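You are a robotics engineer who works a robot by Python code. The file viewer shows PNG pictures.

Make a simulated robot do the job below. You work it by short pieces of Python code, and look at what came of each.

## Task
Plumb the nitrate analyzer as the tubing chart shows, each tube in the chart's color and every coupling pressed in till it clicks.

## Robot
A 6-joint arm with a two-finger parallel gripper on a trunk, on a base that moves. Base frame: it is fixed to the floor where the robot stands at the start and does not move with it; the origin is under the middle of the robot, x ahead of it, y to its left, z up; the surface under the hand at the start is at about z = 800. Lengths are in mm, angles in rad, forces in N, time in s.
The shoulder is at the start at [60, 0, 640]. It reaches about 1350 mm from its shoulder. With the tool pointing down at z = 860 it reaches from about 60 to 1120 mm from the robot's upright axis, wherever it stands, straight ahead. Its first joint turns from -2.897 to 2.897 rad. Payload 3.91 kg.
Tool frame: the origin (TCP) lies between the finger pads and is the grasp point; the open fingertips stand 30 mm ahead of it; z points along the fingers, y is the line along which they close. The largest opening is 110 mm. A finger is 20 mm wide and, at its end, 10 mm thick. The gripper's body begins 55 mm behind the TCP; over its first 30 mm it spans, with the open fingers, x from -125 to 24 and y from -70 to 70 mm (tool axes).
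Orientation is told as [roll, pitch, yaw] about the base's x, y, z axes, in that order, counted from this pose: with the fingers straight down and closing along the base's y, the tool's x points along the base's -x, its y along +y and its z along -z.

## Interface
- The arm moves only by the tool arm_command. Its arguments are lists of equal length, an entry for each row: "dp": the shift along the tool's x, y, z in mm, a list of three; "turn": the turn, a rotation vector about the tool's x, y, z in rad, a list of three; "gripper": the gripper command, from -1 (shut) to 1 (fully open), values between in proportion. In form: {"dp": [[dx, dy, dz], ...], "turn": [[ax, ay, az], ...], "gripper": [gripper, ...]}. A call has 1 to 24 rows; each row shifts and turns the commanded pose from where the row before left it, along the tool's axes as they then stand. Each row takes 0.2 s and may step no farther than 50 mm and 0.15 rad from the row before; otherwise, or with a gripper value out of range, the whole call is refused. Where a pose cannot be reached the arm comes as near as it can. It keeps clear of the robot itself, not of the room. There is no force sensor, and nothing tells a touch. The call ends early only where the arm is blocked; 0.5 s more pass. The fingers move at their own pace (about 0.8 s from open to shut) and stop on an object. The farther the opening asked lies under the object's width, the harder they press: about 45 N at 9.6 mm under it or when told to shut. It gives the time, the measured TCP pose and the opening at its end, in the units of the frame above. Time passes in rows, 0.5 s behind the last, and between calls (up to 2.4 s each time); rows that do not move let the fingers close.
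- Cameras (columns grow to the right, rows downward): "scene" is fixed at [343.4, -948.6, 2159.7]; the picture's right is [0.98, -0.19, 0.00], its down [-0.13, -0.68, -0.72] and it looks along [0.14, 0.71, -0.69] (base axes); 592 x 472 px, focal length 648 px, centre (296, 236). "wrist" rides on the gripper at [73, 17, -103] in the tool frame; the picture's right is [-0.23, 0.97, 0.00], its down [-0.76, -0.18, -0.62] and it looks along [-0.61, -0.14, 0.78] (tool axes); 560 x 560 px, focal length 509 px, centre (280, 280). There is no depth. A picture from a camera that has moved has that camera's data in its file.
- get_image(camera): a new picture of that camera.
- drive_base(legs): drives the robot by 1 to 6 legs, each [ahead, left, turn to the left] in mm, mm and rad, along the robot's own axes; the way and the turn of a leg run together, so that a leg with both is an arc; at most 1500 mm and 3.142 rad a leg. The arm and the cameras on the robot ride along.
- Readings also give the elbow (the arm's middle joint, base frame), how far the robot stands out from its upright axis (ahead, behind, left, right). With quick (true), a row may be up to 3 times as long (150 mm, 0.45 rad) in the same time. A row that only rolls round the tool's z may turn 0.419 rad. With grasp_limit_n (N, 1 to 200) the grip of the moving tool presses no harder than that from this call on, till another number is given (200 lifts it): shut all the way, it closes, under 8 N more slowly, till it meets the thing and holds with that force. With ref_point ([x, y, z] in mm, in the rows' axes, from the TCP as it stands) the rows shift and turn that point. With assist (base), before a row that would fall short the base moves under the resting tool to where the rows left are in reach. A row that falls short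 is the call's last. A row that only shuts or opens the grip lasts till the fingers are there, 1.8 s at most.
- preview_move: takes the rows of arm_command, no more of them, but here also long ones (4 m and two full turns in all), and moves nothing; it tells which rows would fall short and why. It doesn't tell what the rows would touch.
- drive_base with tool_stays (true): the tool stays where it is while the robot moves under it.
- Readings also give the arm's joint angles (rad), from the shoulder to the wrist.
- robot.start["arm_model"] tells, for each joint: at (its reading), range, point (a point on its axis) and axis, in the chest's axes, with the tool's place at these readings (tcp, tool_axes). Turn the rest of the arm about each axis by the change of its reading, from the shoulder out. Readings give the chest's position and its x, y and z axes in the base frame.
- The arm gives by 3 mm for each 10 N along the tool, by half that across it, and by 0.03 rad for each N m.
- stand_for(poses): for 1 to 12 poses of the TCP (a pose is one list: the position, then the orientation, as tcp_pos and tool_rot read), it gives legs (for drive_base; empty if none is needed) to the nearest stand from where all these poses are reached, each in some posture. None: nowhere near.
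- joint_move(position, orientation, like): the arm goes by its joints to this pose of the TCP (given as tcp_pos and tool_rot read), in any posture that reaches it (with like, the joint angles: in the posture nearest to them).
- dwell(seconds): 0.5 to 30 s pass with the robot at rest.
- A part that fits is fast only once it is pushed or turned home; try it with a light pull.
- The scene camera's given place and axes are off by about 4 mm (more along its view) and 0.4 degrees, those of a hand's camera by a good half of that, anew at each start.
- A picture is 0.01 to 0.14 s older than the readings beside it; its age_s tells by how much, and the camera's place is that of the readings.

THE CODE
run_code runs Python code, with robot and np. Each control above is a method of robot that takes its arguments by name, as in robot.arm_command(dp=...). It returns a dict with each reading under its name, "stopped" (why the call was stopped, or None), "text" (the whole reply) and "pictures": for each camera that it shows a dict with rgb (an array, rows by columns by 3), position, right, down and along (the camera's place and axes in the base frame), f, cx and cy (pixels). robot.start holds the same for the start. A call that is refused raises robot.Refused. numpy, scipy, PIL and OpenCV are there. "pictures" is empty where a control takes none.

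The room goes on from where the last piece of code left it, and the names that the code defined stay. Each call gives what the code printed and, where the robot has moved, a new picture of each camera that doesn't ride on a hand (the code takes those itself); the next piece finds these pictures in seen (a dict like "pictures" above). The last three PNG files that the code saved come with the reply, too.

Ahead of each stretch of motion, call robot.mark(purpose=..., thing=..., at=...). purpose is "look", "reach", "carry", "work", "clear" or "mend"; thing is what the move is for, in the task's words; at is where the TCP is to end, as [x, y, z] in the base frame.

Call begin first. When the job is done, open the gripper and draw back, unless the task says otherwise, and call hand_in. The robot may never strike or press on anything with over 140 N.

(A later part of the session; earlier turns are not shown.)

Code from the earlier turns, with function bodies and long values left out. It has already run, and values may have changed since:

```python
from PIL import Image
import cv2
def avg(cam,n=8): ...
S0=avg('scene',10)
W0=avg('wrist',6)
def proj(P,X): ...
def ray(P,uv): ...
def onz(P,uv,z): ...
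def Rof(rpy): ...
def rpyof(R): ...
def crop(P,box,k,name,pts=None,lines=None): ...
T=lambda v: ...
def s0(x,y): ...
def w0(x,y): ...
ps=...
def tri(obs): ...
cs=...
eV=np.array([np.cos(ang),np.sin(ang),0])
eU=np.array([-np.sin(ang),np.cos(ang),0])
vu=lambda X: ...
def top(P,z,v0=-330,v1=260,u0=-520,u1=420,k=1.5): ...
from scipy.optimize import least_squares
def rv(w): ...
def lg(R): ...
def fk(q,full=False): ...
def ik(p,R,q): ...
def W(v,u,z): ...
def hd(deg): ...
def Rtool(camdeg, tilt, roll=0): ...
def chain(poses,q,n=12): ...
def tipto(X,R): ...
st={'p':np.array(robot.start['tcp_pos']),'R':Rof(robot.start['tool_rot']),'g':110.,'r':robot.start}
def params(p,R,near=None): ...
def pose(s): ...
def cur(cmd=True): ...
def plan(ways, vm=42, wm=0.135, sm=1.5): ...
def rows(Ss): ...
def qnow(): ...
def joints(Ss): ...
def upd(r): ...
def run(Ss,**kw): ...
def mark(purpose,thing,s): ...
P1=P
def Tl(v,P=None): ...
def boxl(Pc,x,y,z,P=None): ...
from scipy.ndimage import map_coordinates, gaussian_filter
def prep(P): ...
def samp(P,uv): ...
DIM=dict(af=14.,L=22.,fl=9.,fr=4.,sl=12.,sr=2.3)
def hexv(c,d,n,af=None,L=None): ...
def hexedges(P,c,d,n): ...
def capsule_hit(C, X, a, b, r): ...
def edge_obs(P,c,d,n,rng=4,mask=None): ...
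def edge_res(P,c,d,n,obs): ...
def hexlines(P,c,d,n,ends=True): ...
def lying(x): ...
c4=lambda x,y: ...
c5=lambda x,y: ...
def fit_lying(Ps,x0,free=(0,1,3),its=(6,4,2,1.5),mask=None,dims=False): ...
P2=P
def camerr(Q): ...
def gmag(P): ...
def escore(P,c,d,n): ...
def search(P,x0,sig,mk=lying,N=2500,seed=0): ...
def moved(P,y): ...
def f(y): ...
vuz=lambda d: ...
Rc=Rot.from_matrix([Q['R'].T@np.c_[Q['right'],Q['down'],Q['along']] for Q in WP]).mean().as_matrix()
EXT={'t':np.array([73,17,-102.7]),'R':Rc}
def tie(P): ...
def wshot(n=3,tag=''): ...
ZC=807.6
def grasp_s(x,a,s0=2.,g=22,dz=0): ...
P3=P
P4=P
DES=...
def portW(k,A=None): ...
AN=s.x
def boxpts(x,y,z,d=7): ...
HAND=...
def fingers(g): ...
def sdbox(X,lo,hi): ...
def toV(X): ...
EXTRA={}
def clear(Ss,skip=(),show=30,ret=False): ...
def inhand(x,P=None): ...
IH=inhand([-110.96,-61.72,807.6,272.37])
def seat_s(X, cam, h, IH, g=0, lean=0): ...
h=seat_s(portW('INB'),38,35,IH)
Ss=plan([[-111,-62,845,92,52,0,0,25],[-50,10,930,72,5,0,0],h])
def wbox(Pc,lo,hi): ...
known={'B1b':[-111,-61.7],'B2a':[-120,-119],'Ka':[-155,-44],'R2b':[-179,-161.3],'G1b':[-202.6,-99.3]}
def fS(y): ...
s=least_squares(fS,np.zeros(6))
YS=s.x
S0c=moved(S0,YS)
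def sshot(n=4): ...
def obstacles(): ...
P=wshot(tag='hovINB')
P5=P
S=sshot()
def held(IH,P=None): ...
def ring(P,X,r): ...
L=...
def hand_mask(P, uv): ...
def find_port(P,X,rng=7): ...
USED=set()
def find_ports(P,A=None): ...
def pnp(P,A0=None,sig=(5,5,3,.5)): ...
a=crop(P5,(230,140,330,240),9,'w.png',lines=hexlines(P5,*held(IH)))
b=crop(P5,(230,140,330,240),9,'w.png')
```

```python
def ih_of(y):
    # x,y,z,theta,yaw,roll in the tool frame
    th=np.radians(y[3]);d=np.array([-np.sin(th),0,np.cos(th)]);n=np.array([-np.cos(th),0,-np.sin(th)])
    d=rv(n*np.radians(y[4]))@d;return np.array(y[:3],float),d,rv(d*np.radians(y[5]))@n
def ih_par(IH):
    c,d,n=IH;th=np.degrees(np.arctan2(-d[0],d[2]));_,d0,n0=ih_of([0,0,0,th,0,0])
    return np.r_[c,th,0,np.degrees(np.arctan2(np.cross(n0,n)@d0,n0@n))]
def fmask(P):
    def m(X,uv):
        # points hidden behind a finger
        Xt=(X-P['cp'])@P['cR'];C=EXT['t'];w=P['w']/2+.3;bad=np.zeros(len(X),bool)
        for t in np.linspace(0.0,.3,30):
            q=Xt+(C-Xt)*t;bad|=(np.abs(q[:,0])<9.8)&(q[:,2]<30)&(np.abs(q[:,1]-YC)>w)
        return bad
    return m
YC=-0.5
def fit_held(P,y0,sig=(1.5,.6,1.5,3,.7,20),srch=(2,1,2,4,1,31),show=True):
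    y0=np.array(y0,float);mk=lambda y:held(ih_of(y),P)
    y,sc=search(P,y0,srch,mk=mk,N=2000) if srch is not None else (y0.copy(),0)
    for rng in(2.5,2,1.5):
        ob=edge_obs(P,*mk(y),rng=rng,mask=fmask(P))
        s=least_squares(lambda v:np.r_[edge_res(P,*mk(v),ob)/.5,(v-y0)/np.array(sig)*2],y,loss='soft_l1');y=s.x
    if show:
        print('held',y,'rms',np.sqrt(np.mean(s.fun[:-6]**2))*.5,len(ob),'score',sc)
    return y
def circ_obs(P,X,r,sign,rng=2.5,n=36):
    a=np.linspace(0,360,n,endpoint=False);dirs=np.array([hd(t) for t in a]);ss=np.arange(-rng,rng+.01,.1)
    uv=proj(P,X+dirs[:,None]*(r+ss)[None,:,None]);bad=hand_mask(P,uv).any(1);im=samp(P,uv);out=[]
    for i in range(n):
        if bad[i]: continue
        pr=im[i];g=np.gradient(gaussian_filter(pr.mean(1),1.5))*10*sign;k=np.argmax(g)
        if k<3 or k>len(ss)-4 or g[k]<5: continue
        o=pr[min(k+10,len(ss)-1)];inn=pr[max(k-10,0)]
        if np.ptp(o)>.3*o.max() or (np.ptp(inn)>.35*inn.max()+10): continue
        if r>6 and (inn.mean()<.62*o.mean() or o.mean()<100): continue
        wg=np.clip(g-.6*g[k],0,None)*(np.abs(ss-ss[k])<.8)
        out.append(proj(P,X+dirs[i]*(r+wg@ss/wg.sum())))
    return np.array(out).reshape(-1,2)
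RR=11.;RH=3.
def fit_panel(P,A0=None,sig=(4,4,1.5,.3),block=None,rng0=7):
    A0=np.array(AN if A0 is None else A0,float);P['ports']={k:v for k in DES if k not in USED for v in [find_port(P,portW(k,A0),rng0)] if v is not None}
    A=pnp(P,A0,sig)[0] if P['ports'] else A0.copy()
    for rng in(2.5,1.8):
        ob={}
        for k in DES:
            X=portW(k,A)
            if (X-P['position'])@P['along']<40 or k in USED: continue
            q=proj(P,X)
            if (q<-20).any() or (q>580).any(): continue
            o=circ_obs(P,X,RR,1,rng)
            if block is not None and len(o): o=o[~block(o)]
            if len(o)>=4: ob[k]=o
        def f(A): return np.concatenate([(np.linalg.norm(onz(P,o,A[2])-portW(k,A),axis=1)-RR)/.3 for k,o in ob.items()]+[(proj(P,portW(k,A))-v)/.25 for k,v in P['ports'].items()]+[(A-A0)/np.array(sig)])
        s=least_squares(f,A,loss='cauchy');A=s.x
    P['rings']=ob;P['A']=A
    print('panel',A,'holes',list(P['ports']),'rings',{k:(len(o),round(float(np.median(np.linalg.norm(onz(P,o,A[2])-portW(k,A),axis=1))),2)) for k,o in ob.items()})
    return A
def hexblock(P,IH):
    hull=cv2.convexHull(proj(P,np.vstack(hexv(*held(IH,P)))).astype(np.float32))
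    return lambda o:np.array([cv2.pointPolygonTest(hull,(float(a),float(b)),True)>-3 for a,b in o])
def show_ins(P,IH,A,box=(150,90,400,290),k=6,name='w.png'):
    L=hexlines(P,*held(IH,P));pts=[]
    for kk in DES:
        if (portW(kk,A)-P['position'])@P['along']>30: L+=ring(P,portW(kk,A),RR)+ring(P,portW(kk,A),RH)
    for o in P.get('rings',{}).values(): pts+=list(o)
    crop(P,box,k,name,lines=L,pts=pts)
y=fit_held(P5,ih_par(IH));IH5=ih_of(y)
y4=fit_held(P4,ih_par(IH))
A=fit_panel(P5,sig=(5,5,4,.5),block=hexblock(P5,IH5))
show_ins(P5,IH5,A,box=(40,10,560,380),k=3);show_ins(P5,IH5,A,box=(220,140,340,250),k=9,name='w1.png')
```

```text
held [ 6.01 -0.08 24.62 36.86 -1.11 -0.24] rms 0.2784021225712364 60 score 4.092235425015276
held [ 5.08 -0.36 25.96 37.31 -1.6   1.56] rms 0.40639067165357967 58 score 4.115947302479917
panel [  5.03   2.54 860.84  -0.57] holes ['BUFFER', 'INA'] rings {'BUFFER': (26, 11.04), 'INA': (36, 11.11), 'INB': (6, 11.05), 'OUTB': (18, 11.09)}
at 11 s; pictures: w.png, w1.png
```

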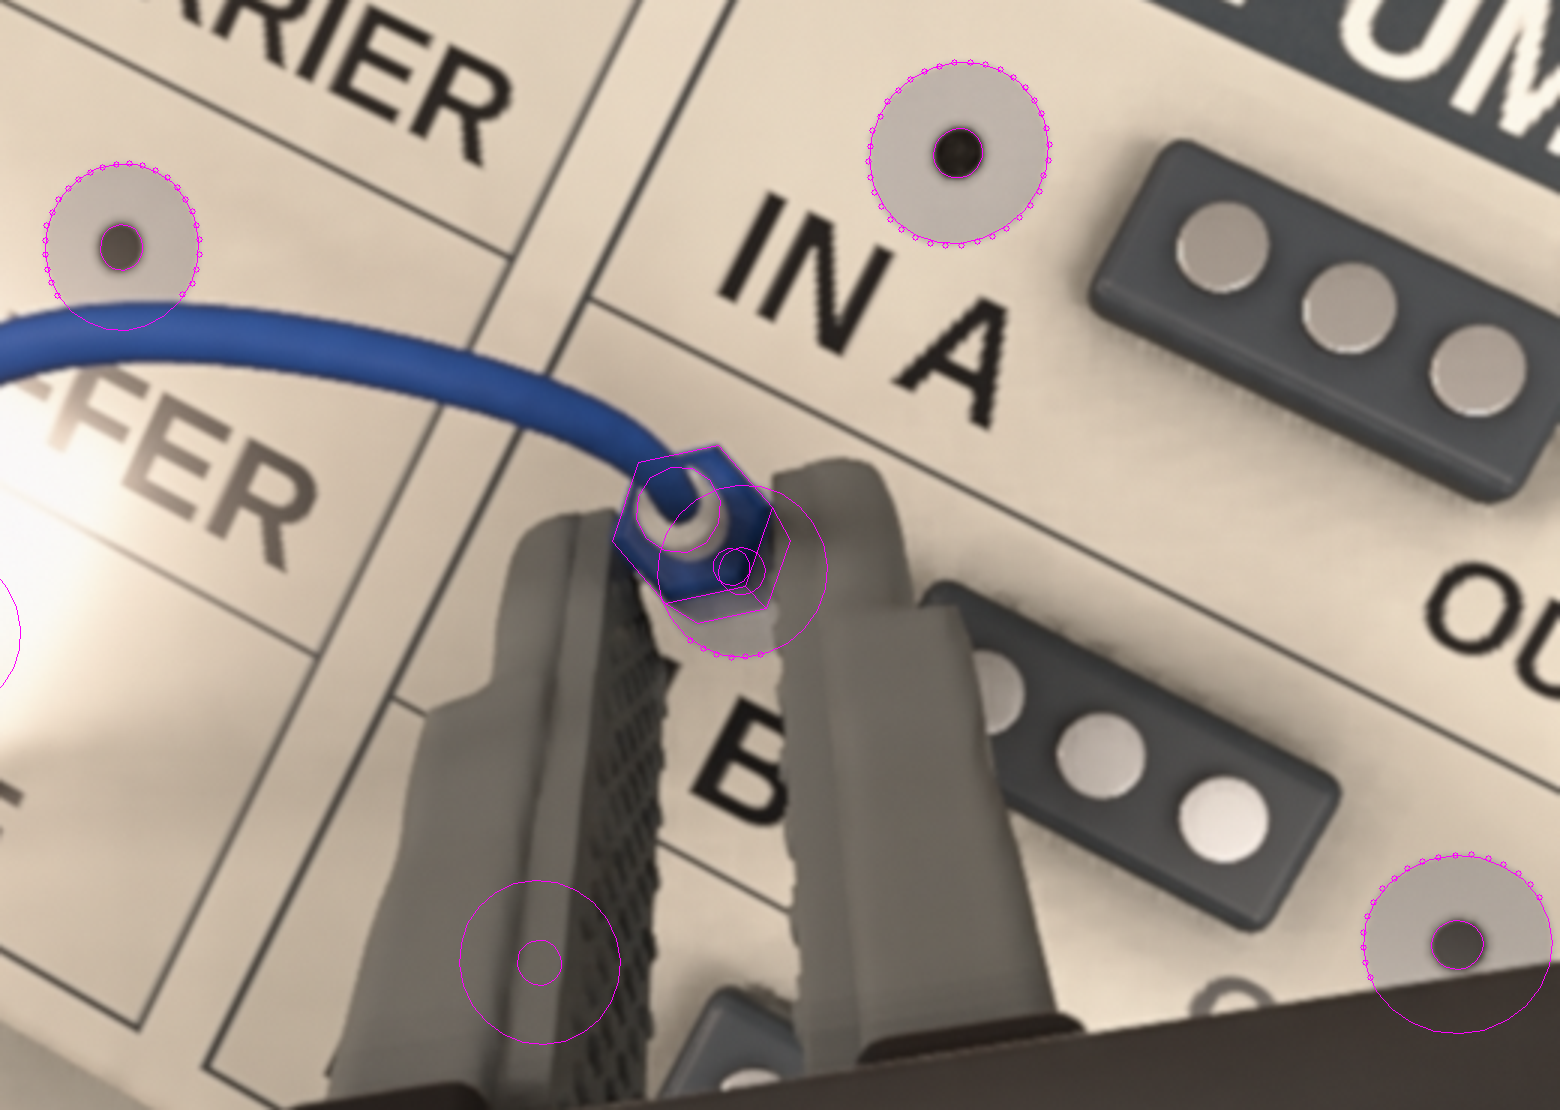

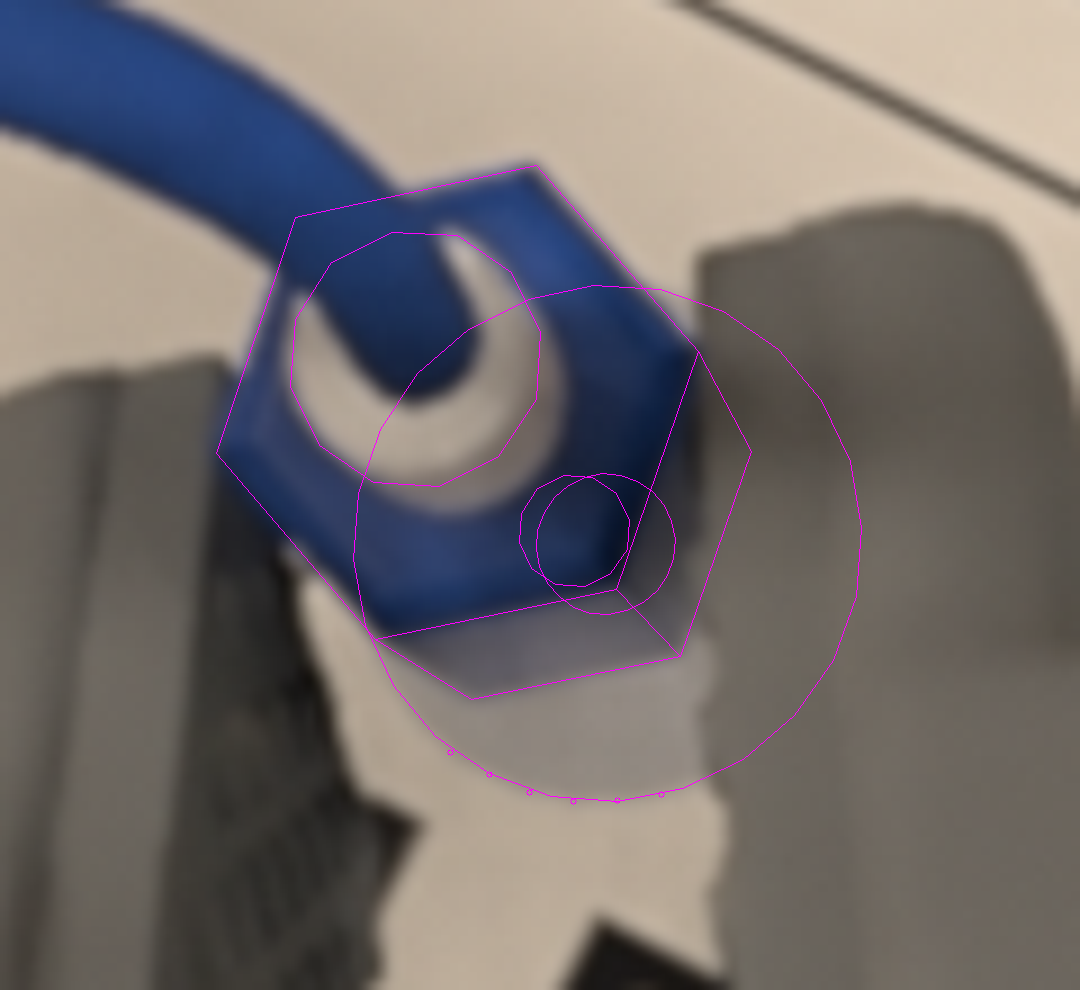

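```python
EXT0={'t':EXT['t'].copy(),'R':EXT['R'].copy()}
def camof(P,e,nz=np.zeros(6)):
    Q=dict(P);Rr=rv(np.radians(nz[3:]))@P['cR'];Q['position']=P['cp']+nz[:3]+Rr@(EXT0['t']+e[:3]);M=Rr@rv(np.radians(e[3:]))@EXT0['R'];Q['right'],Q['down'],Q['along']=M.T;return Q
ks=['B1b','B2a','Ka','R2b','G1b'];X0={'B1b':[-111,-61.7,ZC,272.3],'B2a':[-120,-119,ZC,88.5],'Ka':[-155,-44,ZC,87],'R2b':[-179,-161.3,ZC,269.3],'G1b':[-202.6,-99.3,ZC,268.9]}
OB=[]
for ip,Pp in enumerate((P1,P2,P3)):
    for ik_,k in enumerate(ks):
        if ip==2 and k!='B1b': continue
        x,e,n=fit_lying([Pp],X0[k],free=(0,1,2,3),its=(3,2,1.5));OB.append((ip,Pp,ik_,edge_obs(Pp,*lying(x),rng=1.5)));print(ip,k,x[:4],round(e,2),n)
fit_panel(W0,sig=(5,5,4,.5))
def f(y):
    e=y[:6];DIM['af'],DIM['L']=y[6:8];zt=y[8];A=y[9:13];nz=y[13:43].reshape(5,6);cx=y[43:].reshape(-1,3);r_=[]
    for ip,Pp,i,o in OB: r_.append(edge_res(camof(Pp,e,nz[ip]),*lying([cx[i,0],cx[i,1],zt+DIM['af']/2,cx[i,2]]),o)/.5)
    for j,Pp in((3,W0),(4,P5)):
        Q=camof(Pp,e,nz[j]);r_+=[(proj(Q,portW(k,A))-v)/.2 for k,v in Pp['ports'].items()]
        if j==4:r_+=[(np.linalg.norm(onz(Q,o,A[2])-portW(k,A),axis=1)-RR)/.3 for k,o in Pp['rings'].items()]
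    return np.concatenate(r_+[e[:3]/1.5,e[3:]/.2,(nz/np.array([.5,.5,.5,.12,.12,.12])).ravel()])
s=least_squares(f,np.r_[np.zeros(6),12.6,21,801,AN,np.zeros(30),np.concatenate([np.array(X0[k])[[0,1,3]] for k in ks])],loss='soft_l1');y=s.x;f(y)
sd=np.sqrt(np.diag(np.linalg.inv(s.jac.T@s.jac)))
print('ext',y[:6],sd[:6],'\ndims',y[6:8],sd[6:8],'table',y[8],sd[8],'panel',y[9:13],sd[9:13]);print(y[13:43].reshape(5,6));print(y[43:].reshape(-1,3));YBA=y
```

```text
0 B1b [-110.74  -82.06  796.75  272.71] 0.27 37
0 B2a [-119.32 -116.54  809.03   88.41] 0.45 67
0 Ka [-152.61  -35.2   813.61   91.89] 0.38 37
0 R2b [-177.56 -158.95  809.33  269.04] 0.34 45
0 G1b [-200.13  -95.44  810.21  269.63] 0.45 60
1 B1b [-110.63  -57.06  809.09  272.64] 0.44 79
1 B2a [-119.49 -113.72  809.02   88.27] 0.46 67
1 Ka [-153.48  -39.66  808.82   85.36] 0.55 91
1 R2b [-178.52 -158.85  808.41  269.14] 0.35 49
1 G1b [-201.29  -95.53  808.64  268.31] 0.44 77
2 B1b [-110.58  -56.23  808.05  272.4 ] 0.38 72
panel [  4.05  -2.22 863.53  -0.27] holes ['INA', 'OUTA', 'OUTB', 'OUTC', 'VIN', 'VOUT', 'CSIDE', 'CIN', 'COUT', 'KSIDE', 'KIN', 'DIN', 'DOUT'] rings {'INA': (24, 11.19), 'INB': (10, 11.01), 'OUTA': (36, 10.95), 'OUTB': (36, 10.94), 'OUTC': (36, 10.92), 'VIN': (36, 10.89), 'VOUT': (36, 10.96), 'CSIDE': (36, 11.0), 'CIN': (36, 10.98), 'COUT': (36, 11.02), 'KSIDE': (36, 10.85), 'KIN': (36, 10.83), 'KOUT': (21, 10.85), 'DIN': (36, 10.98), 'DOUT': (36, 10.99)}
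ext [-0.52  0.79 -0.   -0.08  0.04 -0.23] [0.75 0.79 1.44 0.11 0.09 0.15] 
dims [12.64 20.6 ] [0.12 0.25] table 801.940383006793 0.995743766806188 panel [  5.9    0.83 861.69  -0.31] [0.7  0.55 2.14 0.18]
[[-0.26  2.19 -0.05 -0.1   0.   -0.19]
 [ 0.14 -0.1  -0.23  0.03  0.06  0.11]
 [ 0.1  -0.61  0.3   0.07  0.03  0.02]
 [ 0.2   0.14 -1.25  0.15 -0.01 -0.08]
 [-0.2  -0.14  1.25 -0.01 -0.    0.09]]
[[-109.56  -59.98  272.86]
 [-118.13 -117.1    88.59]
 [-153.12  -42.4    86.14]
 [-177.21 -161.2   269.47]
 [-201.05  -98.82  269.47]]
at 11 s; pictures: none, as the robot has not moved
```

```python
DIM.update(af=12.85,L=20.8);ZC=808.1
y=fit_held(P5,[3.2,0,28,36,0,0]);IH=ih_of(y);yH=y
A=P5['A'].copy();AN=np.array([5.0,2.0,861.0,-.45])
X=portW('INB',A)
s13=seat_s(X,38,13.5,IH);print(s13)
mark('work','press blue coupling into PUMP IN B',seat_s(X,38,0,IH))
r=run(plan([np.r_[s13,14]]))
P=wshot(tag='preINB');P6=P
y=fit_held(P,yH,srch=None);A6=fit_panel(P,A,sig=(3,3,3,.5),block=hexblock(P,ih_of(y)))
def tipoff(P,y,k,A):
    c,d,n=held(ih_of(y),P);return vuz(c+d*(DIM['L']/2+DIM['sl'])-portW(k,A)),vuz(c+d*DIM['L']/2-portW(k,A))
print('tip, shoulder',tipoff(P,y,'INB',A6))
show_ins(P,ih_of(y),A6,box=(40,0,560,380),k=3)
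```

```text
held [ 4.53 -1.   30.28 29.72 -2.42 -0.33] rms 0.3139678802532066 67 score 4.212554317856548
[ 61.7   98.31 882.72  38.   -29.72   0.     0.  ]
t 12.3 rows 4 meas [ 59.95  97.7  883.22  37.98 -29.62   0.05] err [-1.75 -0.61  0.5  -0.02  0.1   0.05] width 13.3 q [-0.67  0.2   1.68  0.16  0.76  2.84]
held [ 4.45 -1.05 30.46 29.66 -2.56 -0.19] rms 0.2864622131173595 65 score 0
panel [  4.6    1.6  861.09  -0.64] holes ['BUFFER', 'INA'] rings {'BUFFER': (26, 11.02), 'INA': (24, 11.15), 'INB': (7, 11.07), 'OUTB': (11, 11.11)}
tip, shoulder (array([0.03, 1.45, 3.06]), array([ 0.29,  1.09, 13.05]))
at 12 s; pictures: scene, w.png
```

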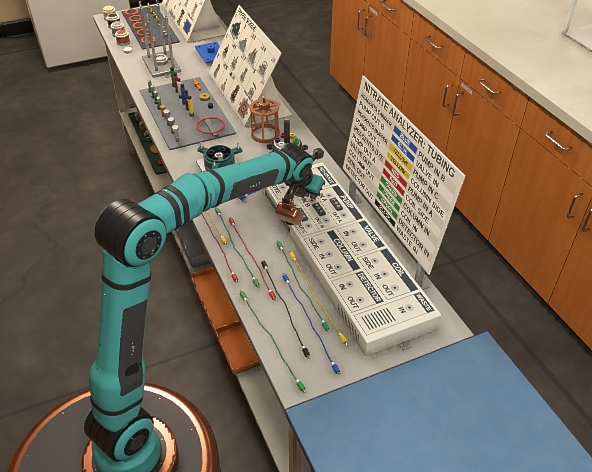

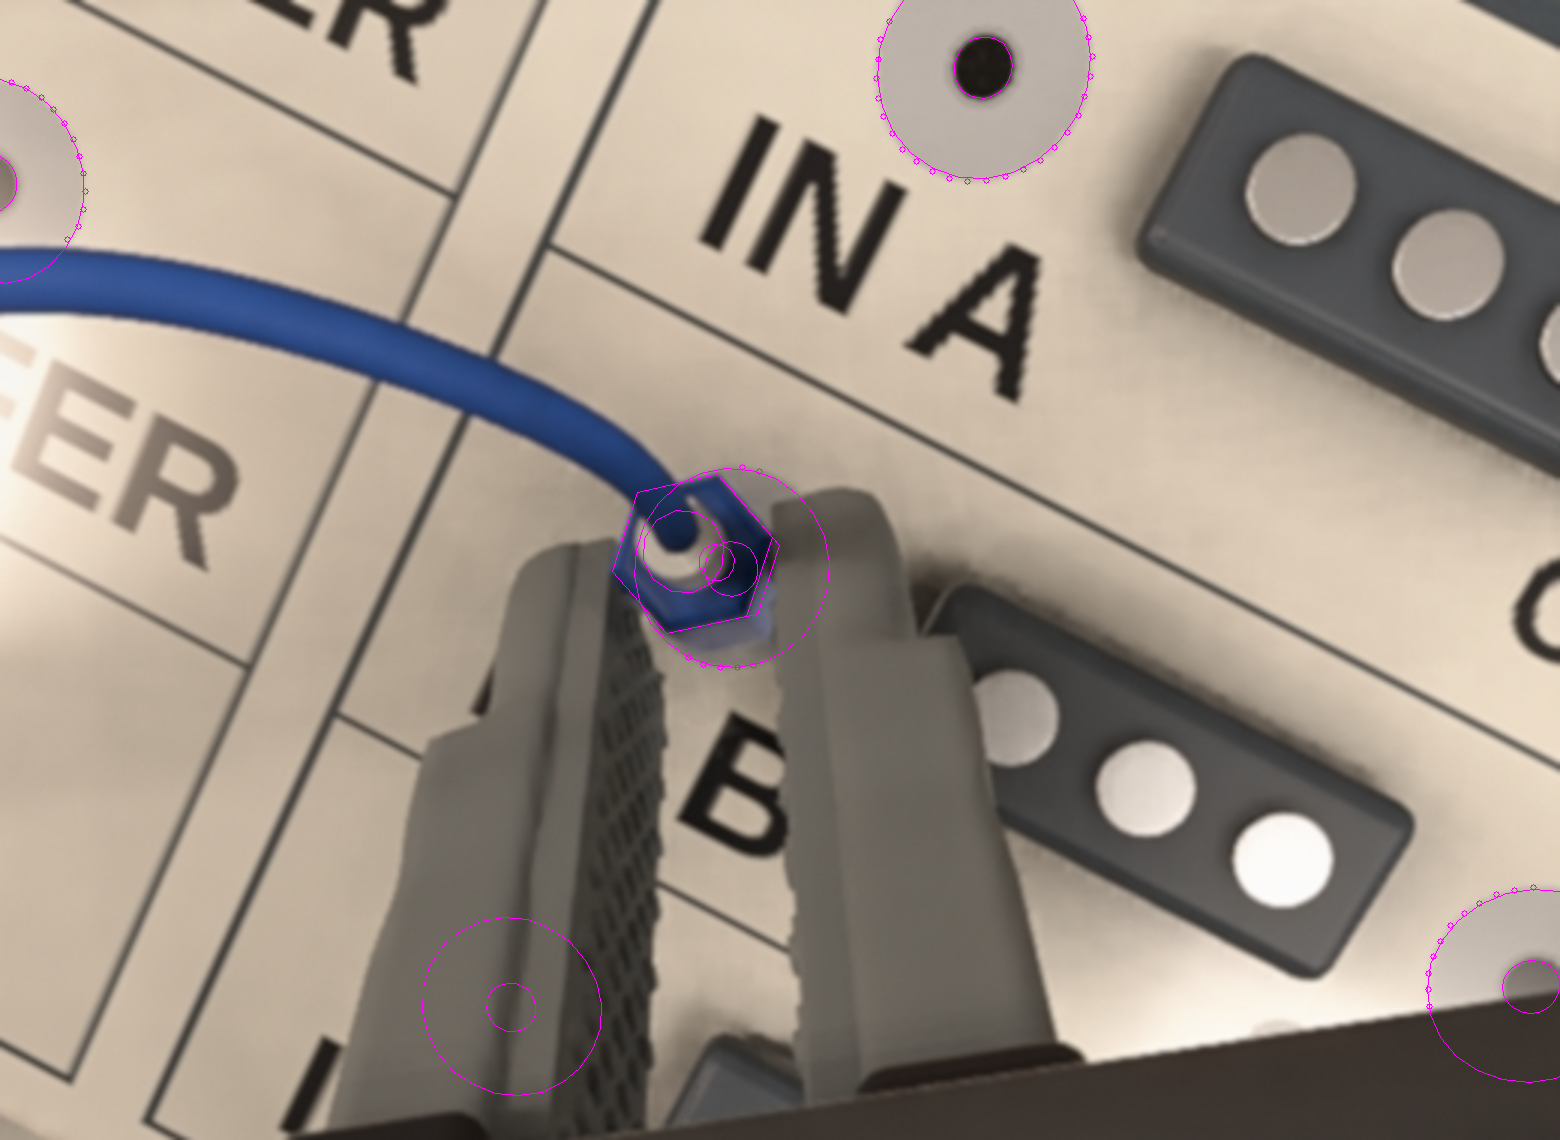

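```python
y5=fit_held(P5,[3.2,0,28,36,0,0],srch=(2,1,2,0,0,8))
y=fit_held(P6,[3.2,0,28,36,0,0],srch=(2,1,2,0,0,8));yH=y
print('tip, shoulder',tipoff(P6,y,'INB',A6))
show_ins(P6,ih_of(y),A6,box=(220,140,340,250),k=9,name='w.png')
```

```text
held [ 4.03 -0.55 28.45 36.96 -0.68  0.01] rms 0.3191985610563491 60 score 4.030904411897038
held [ 3.97 -0.43 28.54 37.04  0.03 -0.81] rms 0.19194051114519653 59 score 3.9001448549897004
tip, shoulder (array([-2.17, -2.23,  4.64]), array([-1.17, -1.44, 14.56]))
at 12 s; pictures: w.png
```

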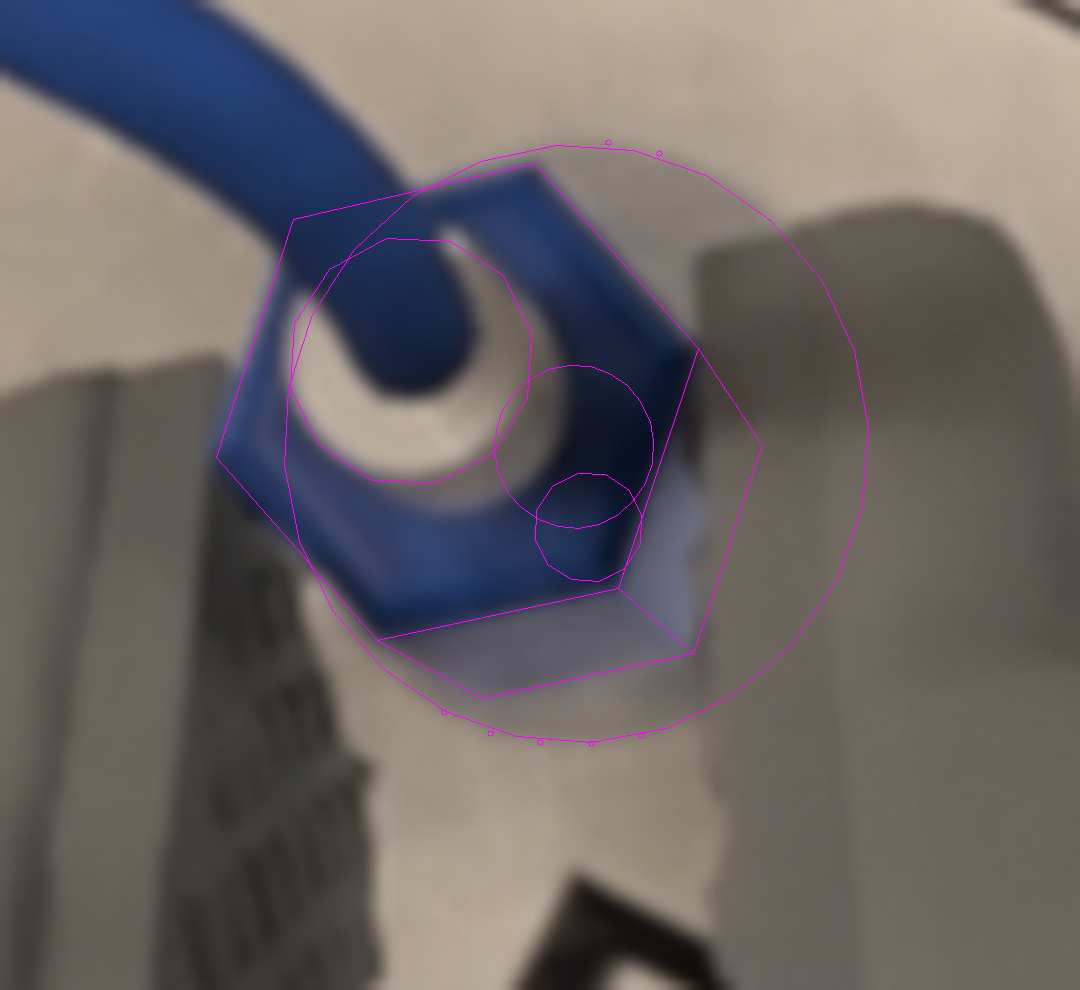

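```python
IH=ih_of(yH);X=portW('INB',(A6+A)/2)
CAM=36
r=run(plan([np.r_[seat_s(X,CAM,13,IH),10],np.r_[seat_s(X,CAM,7,IH),6],np.r_[seat_s(X,CAM,-2,IH),5]],sm=1))
def state(k,y0,A0,tag='',srch=None,sig=(3,3,4,.5)):
    P=wshot(tag=tag);y=fit_held(P,y0,srch=srch);A=fit_panel(P,A0,sig=sig,block=hexblock(P,ih_of(y)))
    print('tip, shoulder',*tipoff(P,y,k,A));return P,y,A
P7,y,A7=state('INB',yH,A6,'pressINB')
show_ins(P7,ih_of(y),A7,box=(40,0,560,380),k=3)
```

```text
t 13.7 rows 5 meas [ 60.87  98.13 872.29  35.68 -36.84  -0.14] err [-1.39 -1.63  6.48 -0.32  0.2  -0.14] width 13.3 q [-0.68  0.17  1.77  0.18  0.57  2.85]
held [ 4.07 -0.55 28.15 37.73 -0.42 -1.01] rms 0.22716776721940266 59 score 0
panel [  4.39   2.2  856.75  -0.42] holes [] rings {'BUFFER': (14, 11.0), 'INA': (24, 11.05)}
tip, shoulder [ 0.27 -0.33 -7.42] [ 0.41 -0.32  2.58]
at 14 s; pictures: scene, w.png
```

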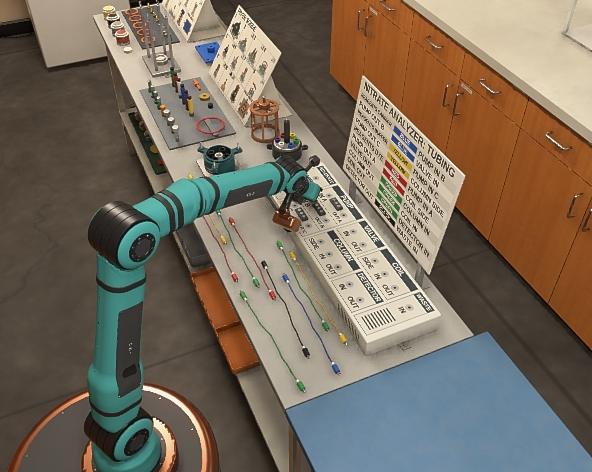

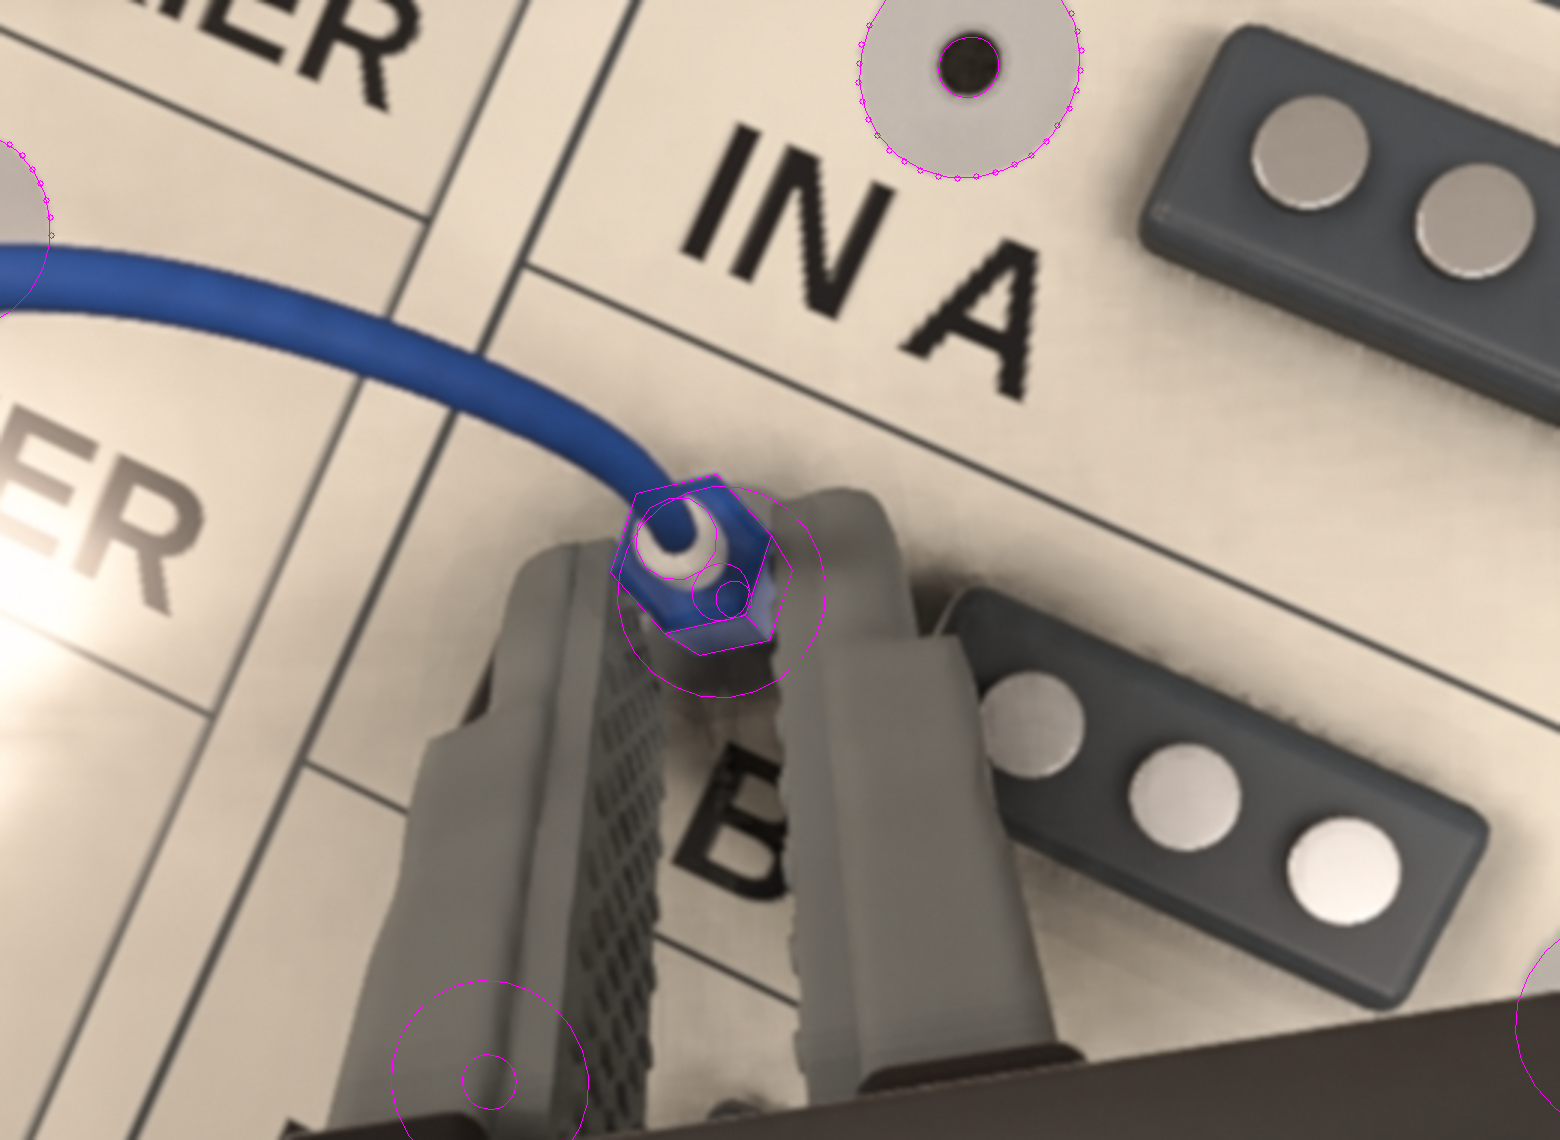

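```python
r=run(plan([np.r_[seat_s(X,CAM,-6,IH),4]],sm=1))
P8,y,A8=state('INB',y,A7-[0,0,2,0],'press2INB')
show_ins(P8,ih_of(y),A8,box=(40,0,560,380),k=3)
```

```text
t 14.4 rows 3 meas [ 61.63  97.87 869.28  35.44 -36.15  -0.23] err [-0.64 -1.9   7.47 -0.56  0.89 -0.23] width 13.3 q [-0.68  0.18  1.76  0.17  0.58  2.86]
held [ 4.08 -0.59 28.14 37.68 -0.62 -1.08] rms 0.23032987252307596 60 score 0
panel [  4.27   2.17 855.75  -0.43] holes ['INA'] rings {'BUFFER': (13, 11.01), 'INA': (23, 11.03)}
tip, shoulder [  0.32  -0.2  -10.4 ] [ 0.48 -0.22 -0.4 ]
at 14 s; pictures: scene, w.png
```

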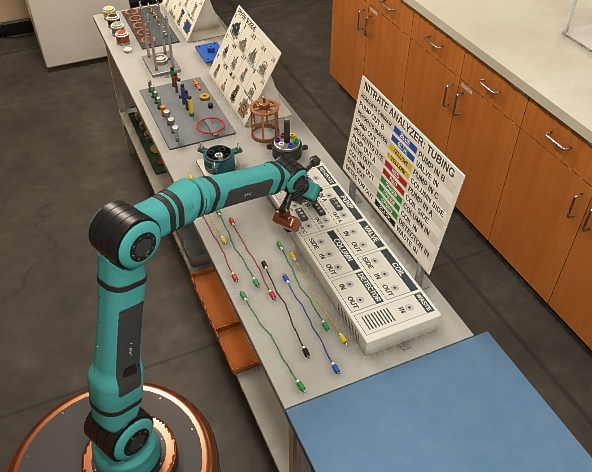

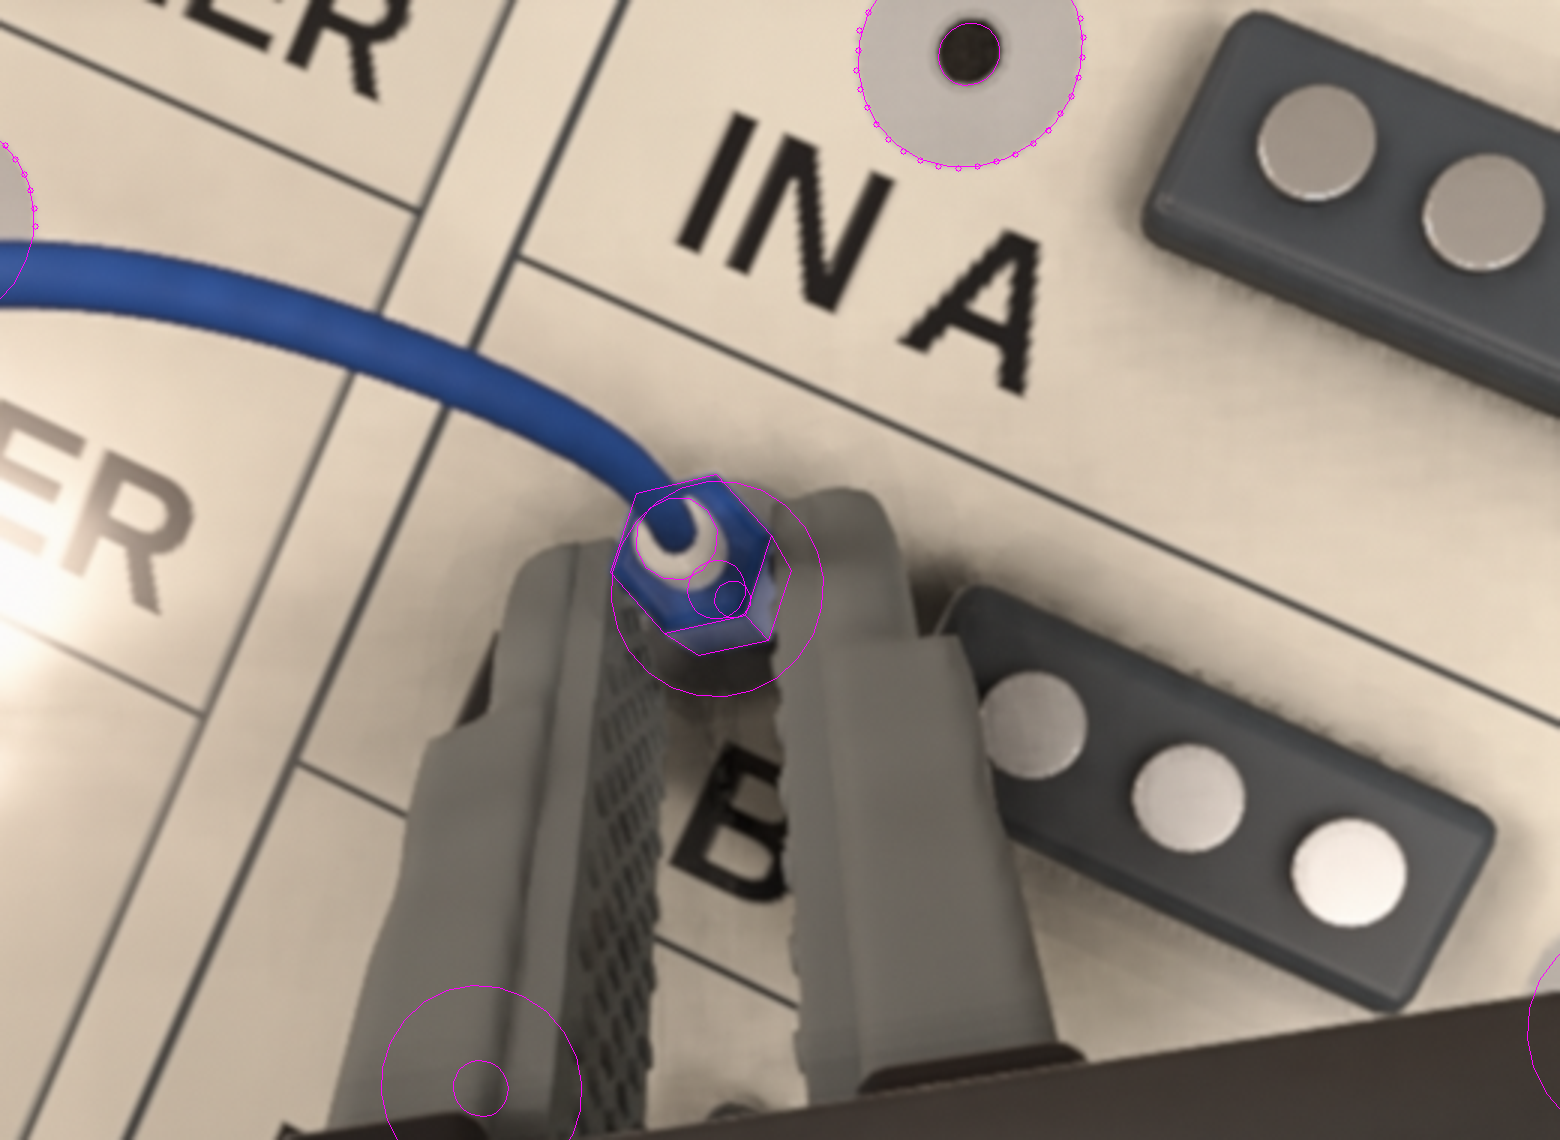

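```python
r=run(plan([np.r_[seat_s(X,CAM,-8.5,IH),4]],sm=.5))
P9,y,A9=state('INB',y,A8-[0,0,2,0],'press3INB')
mark('work','light pull on blue coupling in PUMP IN B',seat_s(X,CAM,2,IH))
r=run(plan([np.r_[seat_s(X,CAM,2,IH),6]],sm=1))
P10,y,A10=state('INB',y,A6+[0,0,2,0],'pullINB')
show_ins(P10,ih_of(y),A10,box=(40,0,560,380),k=3)
```

```text
t 15.0 rows 2 meas [ 60.65  98.37 868.47  35.13 -35.81  -0.42] err [-1.62 -1.39  9.16 -0.87  1.23 -0.42] width 13.2 q [-0.68  0.18  1.76  0.16  0.59  2.88]
held [ 4.24 -0.58 27.69 36.83 -0.77 -6.37] rms 0.18929712765515005 60 score 0
panel [  4.83   1.8  854.82  -0.11] holes ['BUFFER', 'INA'] rings {'BUFFER': (15, 11.06), 'INA': (22, 11.02)}
tip, shoulder [  0.42  -0.03 -11.51] [ 0.47 -0.16 -1.51]
t 16.7 rows 3 meas [ 60.71  98.25 868.02  35.08 -35.64   0.14] err [-1.56 -1.52 -1.79 -0.92  1.4   0.14] width 11.7 q [-0.68  0.18  1.76  0.17  0.59  2.87]
held [  5.04  -0.56  26.05  37.89  -0.81 -13.52] rms 0.6781691775496356 44 score 0
panel [  5.62   1.58 864.89   0.18] holes ['BUFFER', 'INA'] rings {'BUFFER': (24, 11.16), 'INA': (21, 11.06)}
tip, shoulder [-0.46 -0.51 -9.29] [-0.26 -0.54  0.71]
at 17 s; pictures: scene, w.png
```

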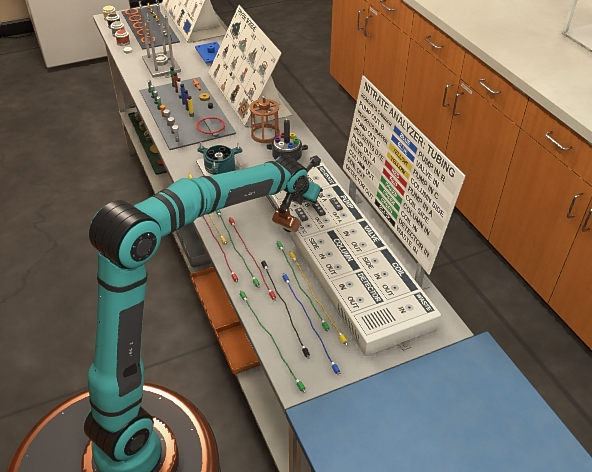

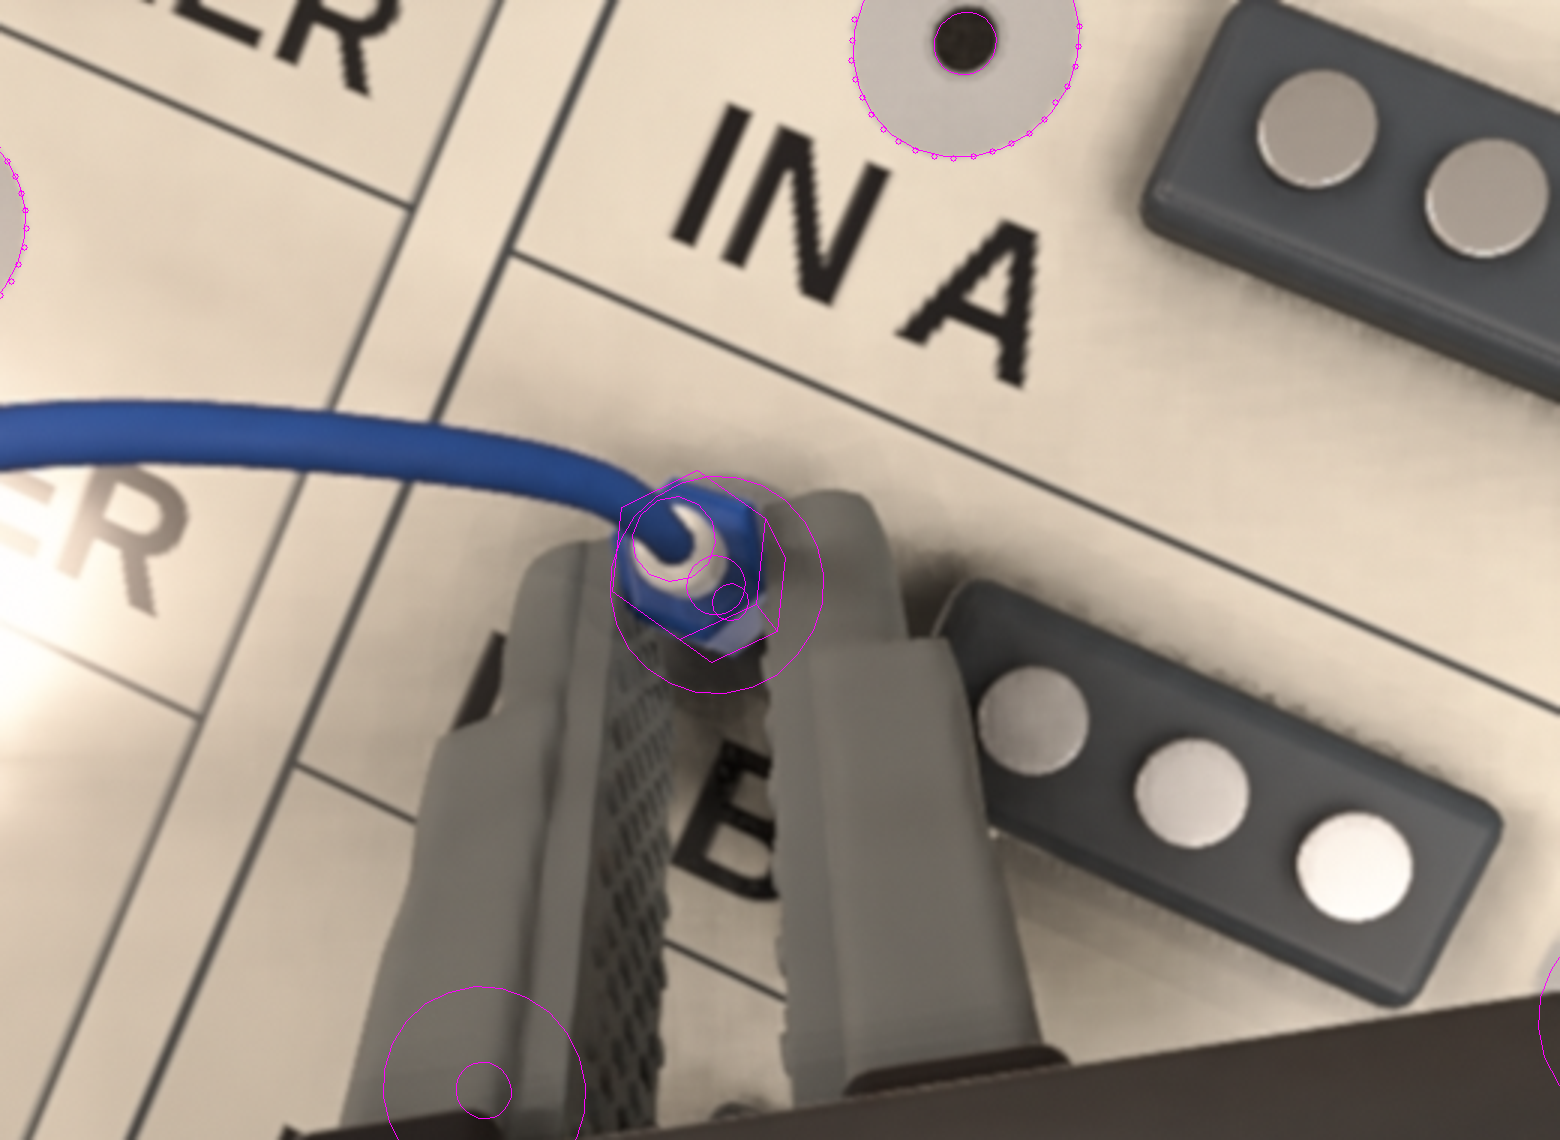

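```python
USED.add('INB')
S=sshot(6)
def grid(P,z,vs,us):
    L=[]
    for v in vs: q=proj(P,[W(v,us[0],z),W(v,us[-1],z)]);L.append((q[0],q[1]))
    for u in us: q=proj(P,[W(vs[0],u,z),W(vs[-1],u,z)]);L.append((q[0],q[1]))
    return L
crop(S,(180,140,330,260),9,'s.png')
print(vu(onz(S,np.array([242.5,198.3]),ZC)))
```

```text
[-106.99  254.08]
at 17 s; pictures: s.png
```

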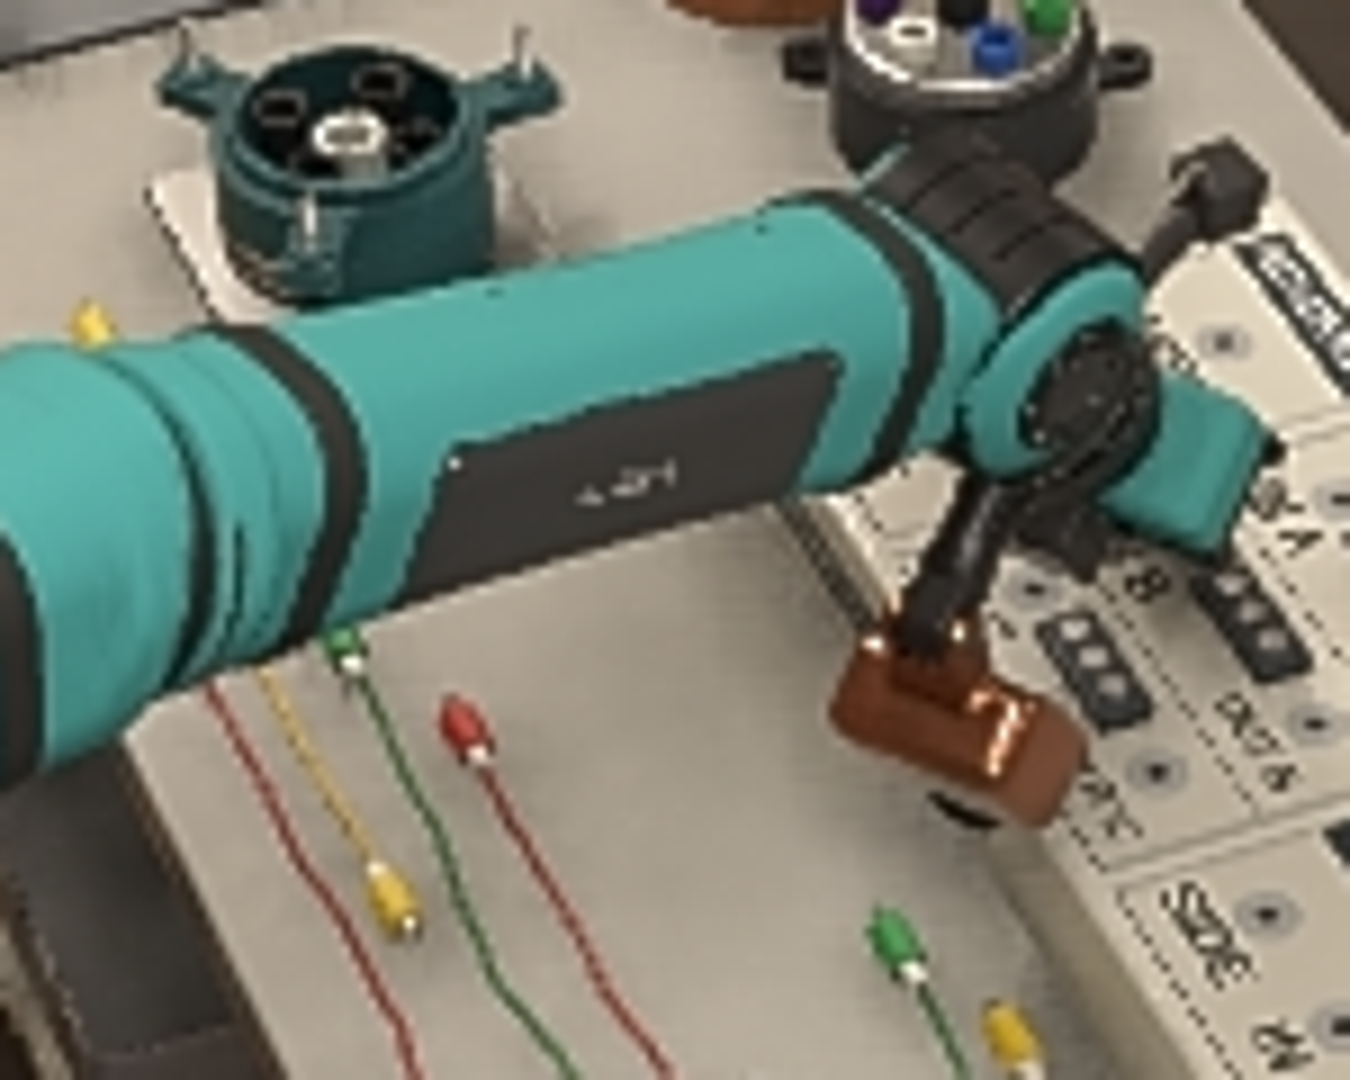

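```python
def back(s,dist,g=None,up=0):
    s=np.array(s[:7],float);z=Rtool(*s[3:6])[:,2];s[:3]-=dist*vuz(z);s[2]+=up
    if g is not None:s[6]=g
    return s
s_=seat_s(X,CAM,-1,IH);so=s_.copy();so[6]=18.5
h=[-135,195,950,255,5,0,26]
mark('clear','blue coupling in PUMP IN B',back(so,50))
run(np.array([s_,so]))
Ss=plan([np.r_[back(so,22),14],back(so,70,24,10),[-70,110,985,150,-10,0,26],h],wm=.14);print(len(Ss),joints(Ss)[-1]);clear(Ss,show=20)
mark('reach','free end of the blue tube',h)
r=run(Ss)
P=wshot(tag='lookB1a');S=sshot()
crop(P,(0,0,560,420),3,'w.png');crop(S,(180,110,360,270),7,'s.png');
```

```text
t 17.5 rows 2 meas [ 59.13 100.72 868.67  35.7  -36.44   0.05] err [-3.13  0.95  1.86 -0.3   0.6   0.05] width 18.0 q [-0.68  0.17  1.76  0.19  0.58  2.85]
33 [-0.94  0.16  1.55  0.05  1.35 -0.6 ]
clear: [(-1.0, 'fing', 'blk1', 0), (3.3, 'fing', 'analyzer', 0), (8.1, 'copper', 'analyzer', 0)]
t 25.0 rows 33 meas [-135.84  194.93  950.02  254.9     5.16    0.34] err [-0.84 -0.07  0.02 -0.1   0.16  0.34] width 25.0 q [-0.94  0.16  1.55  0.05  1.35 -0.6 ]
at 25 s; pictures: scene, w.png, s.png
```

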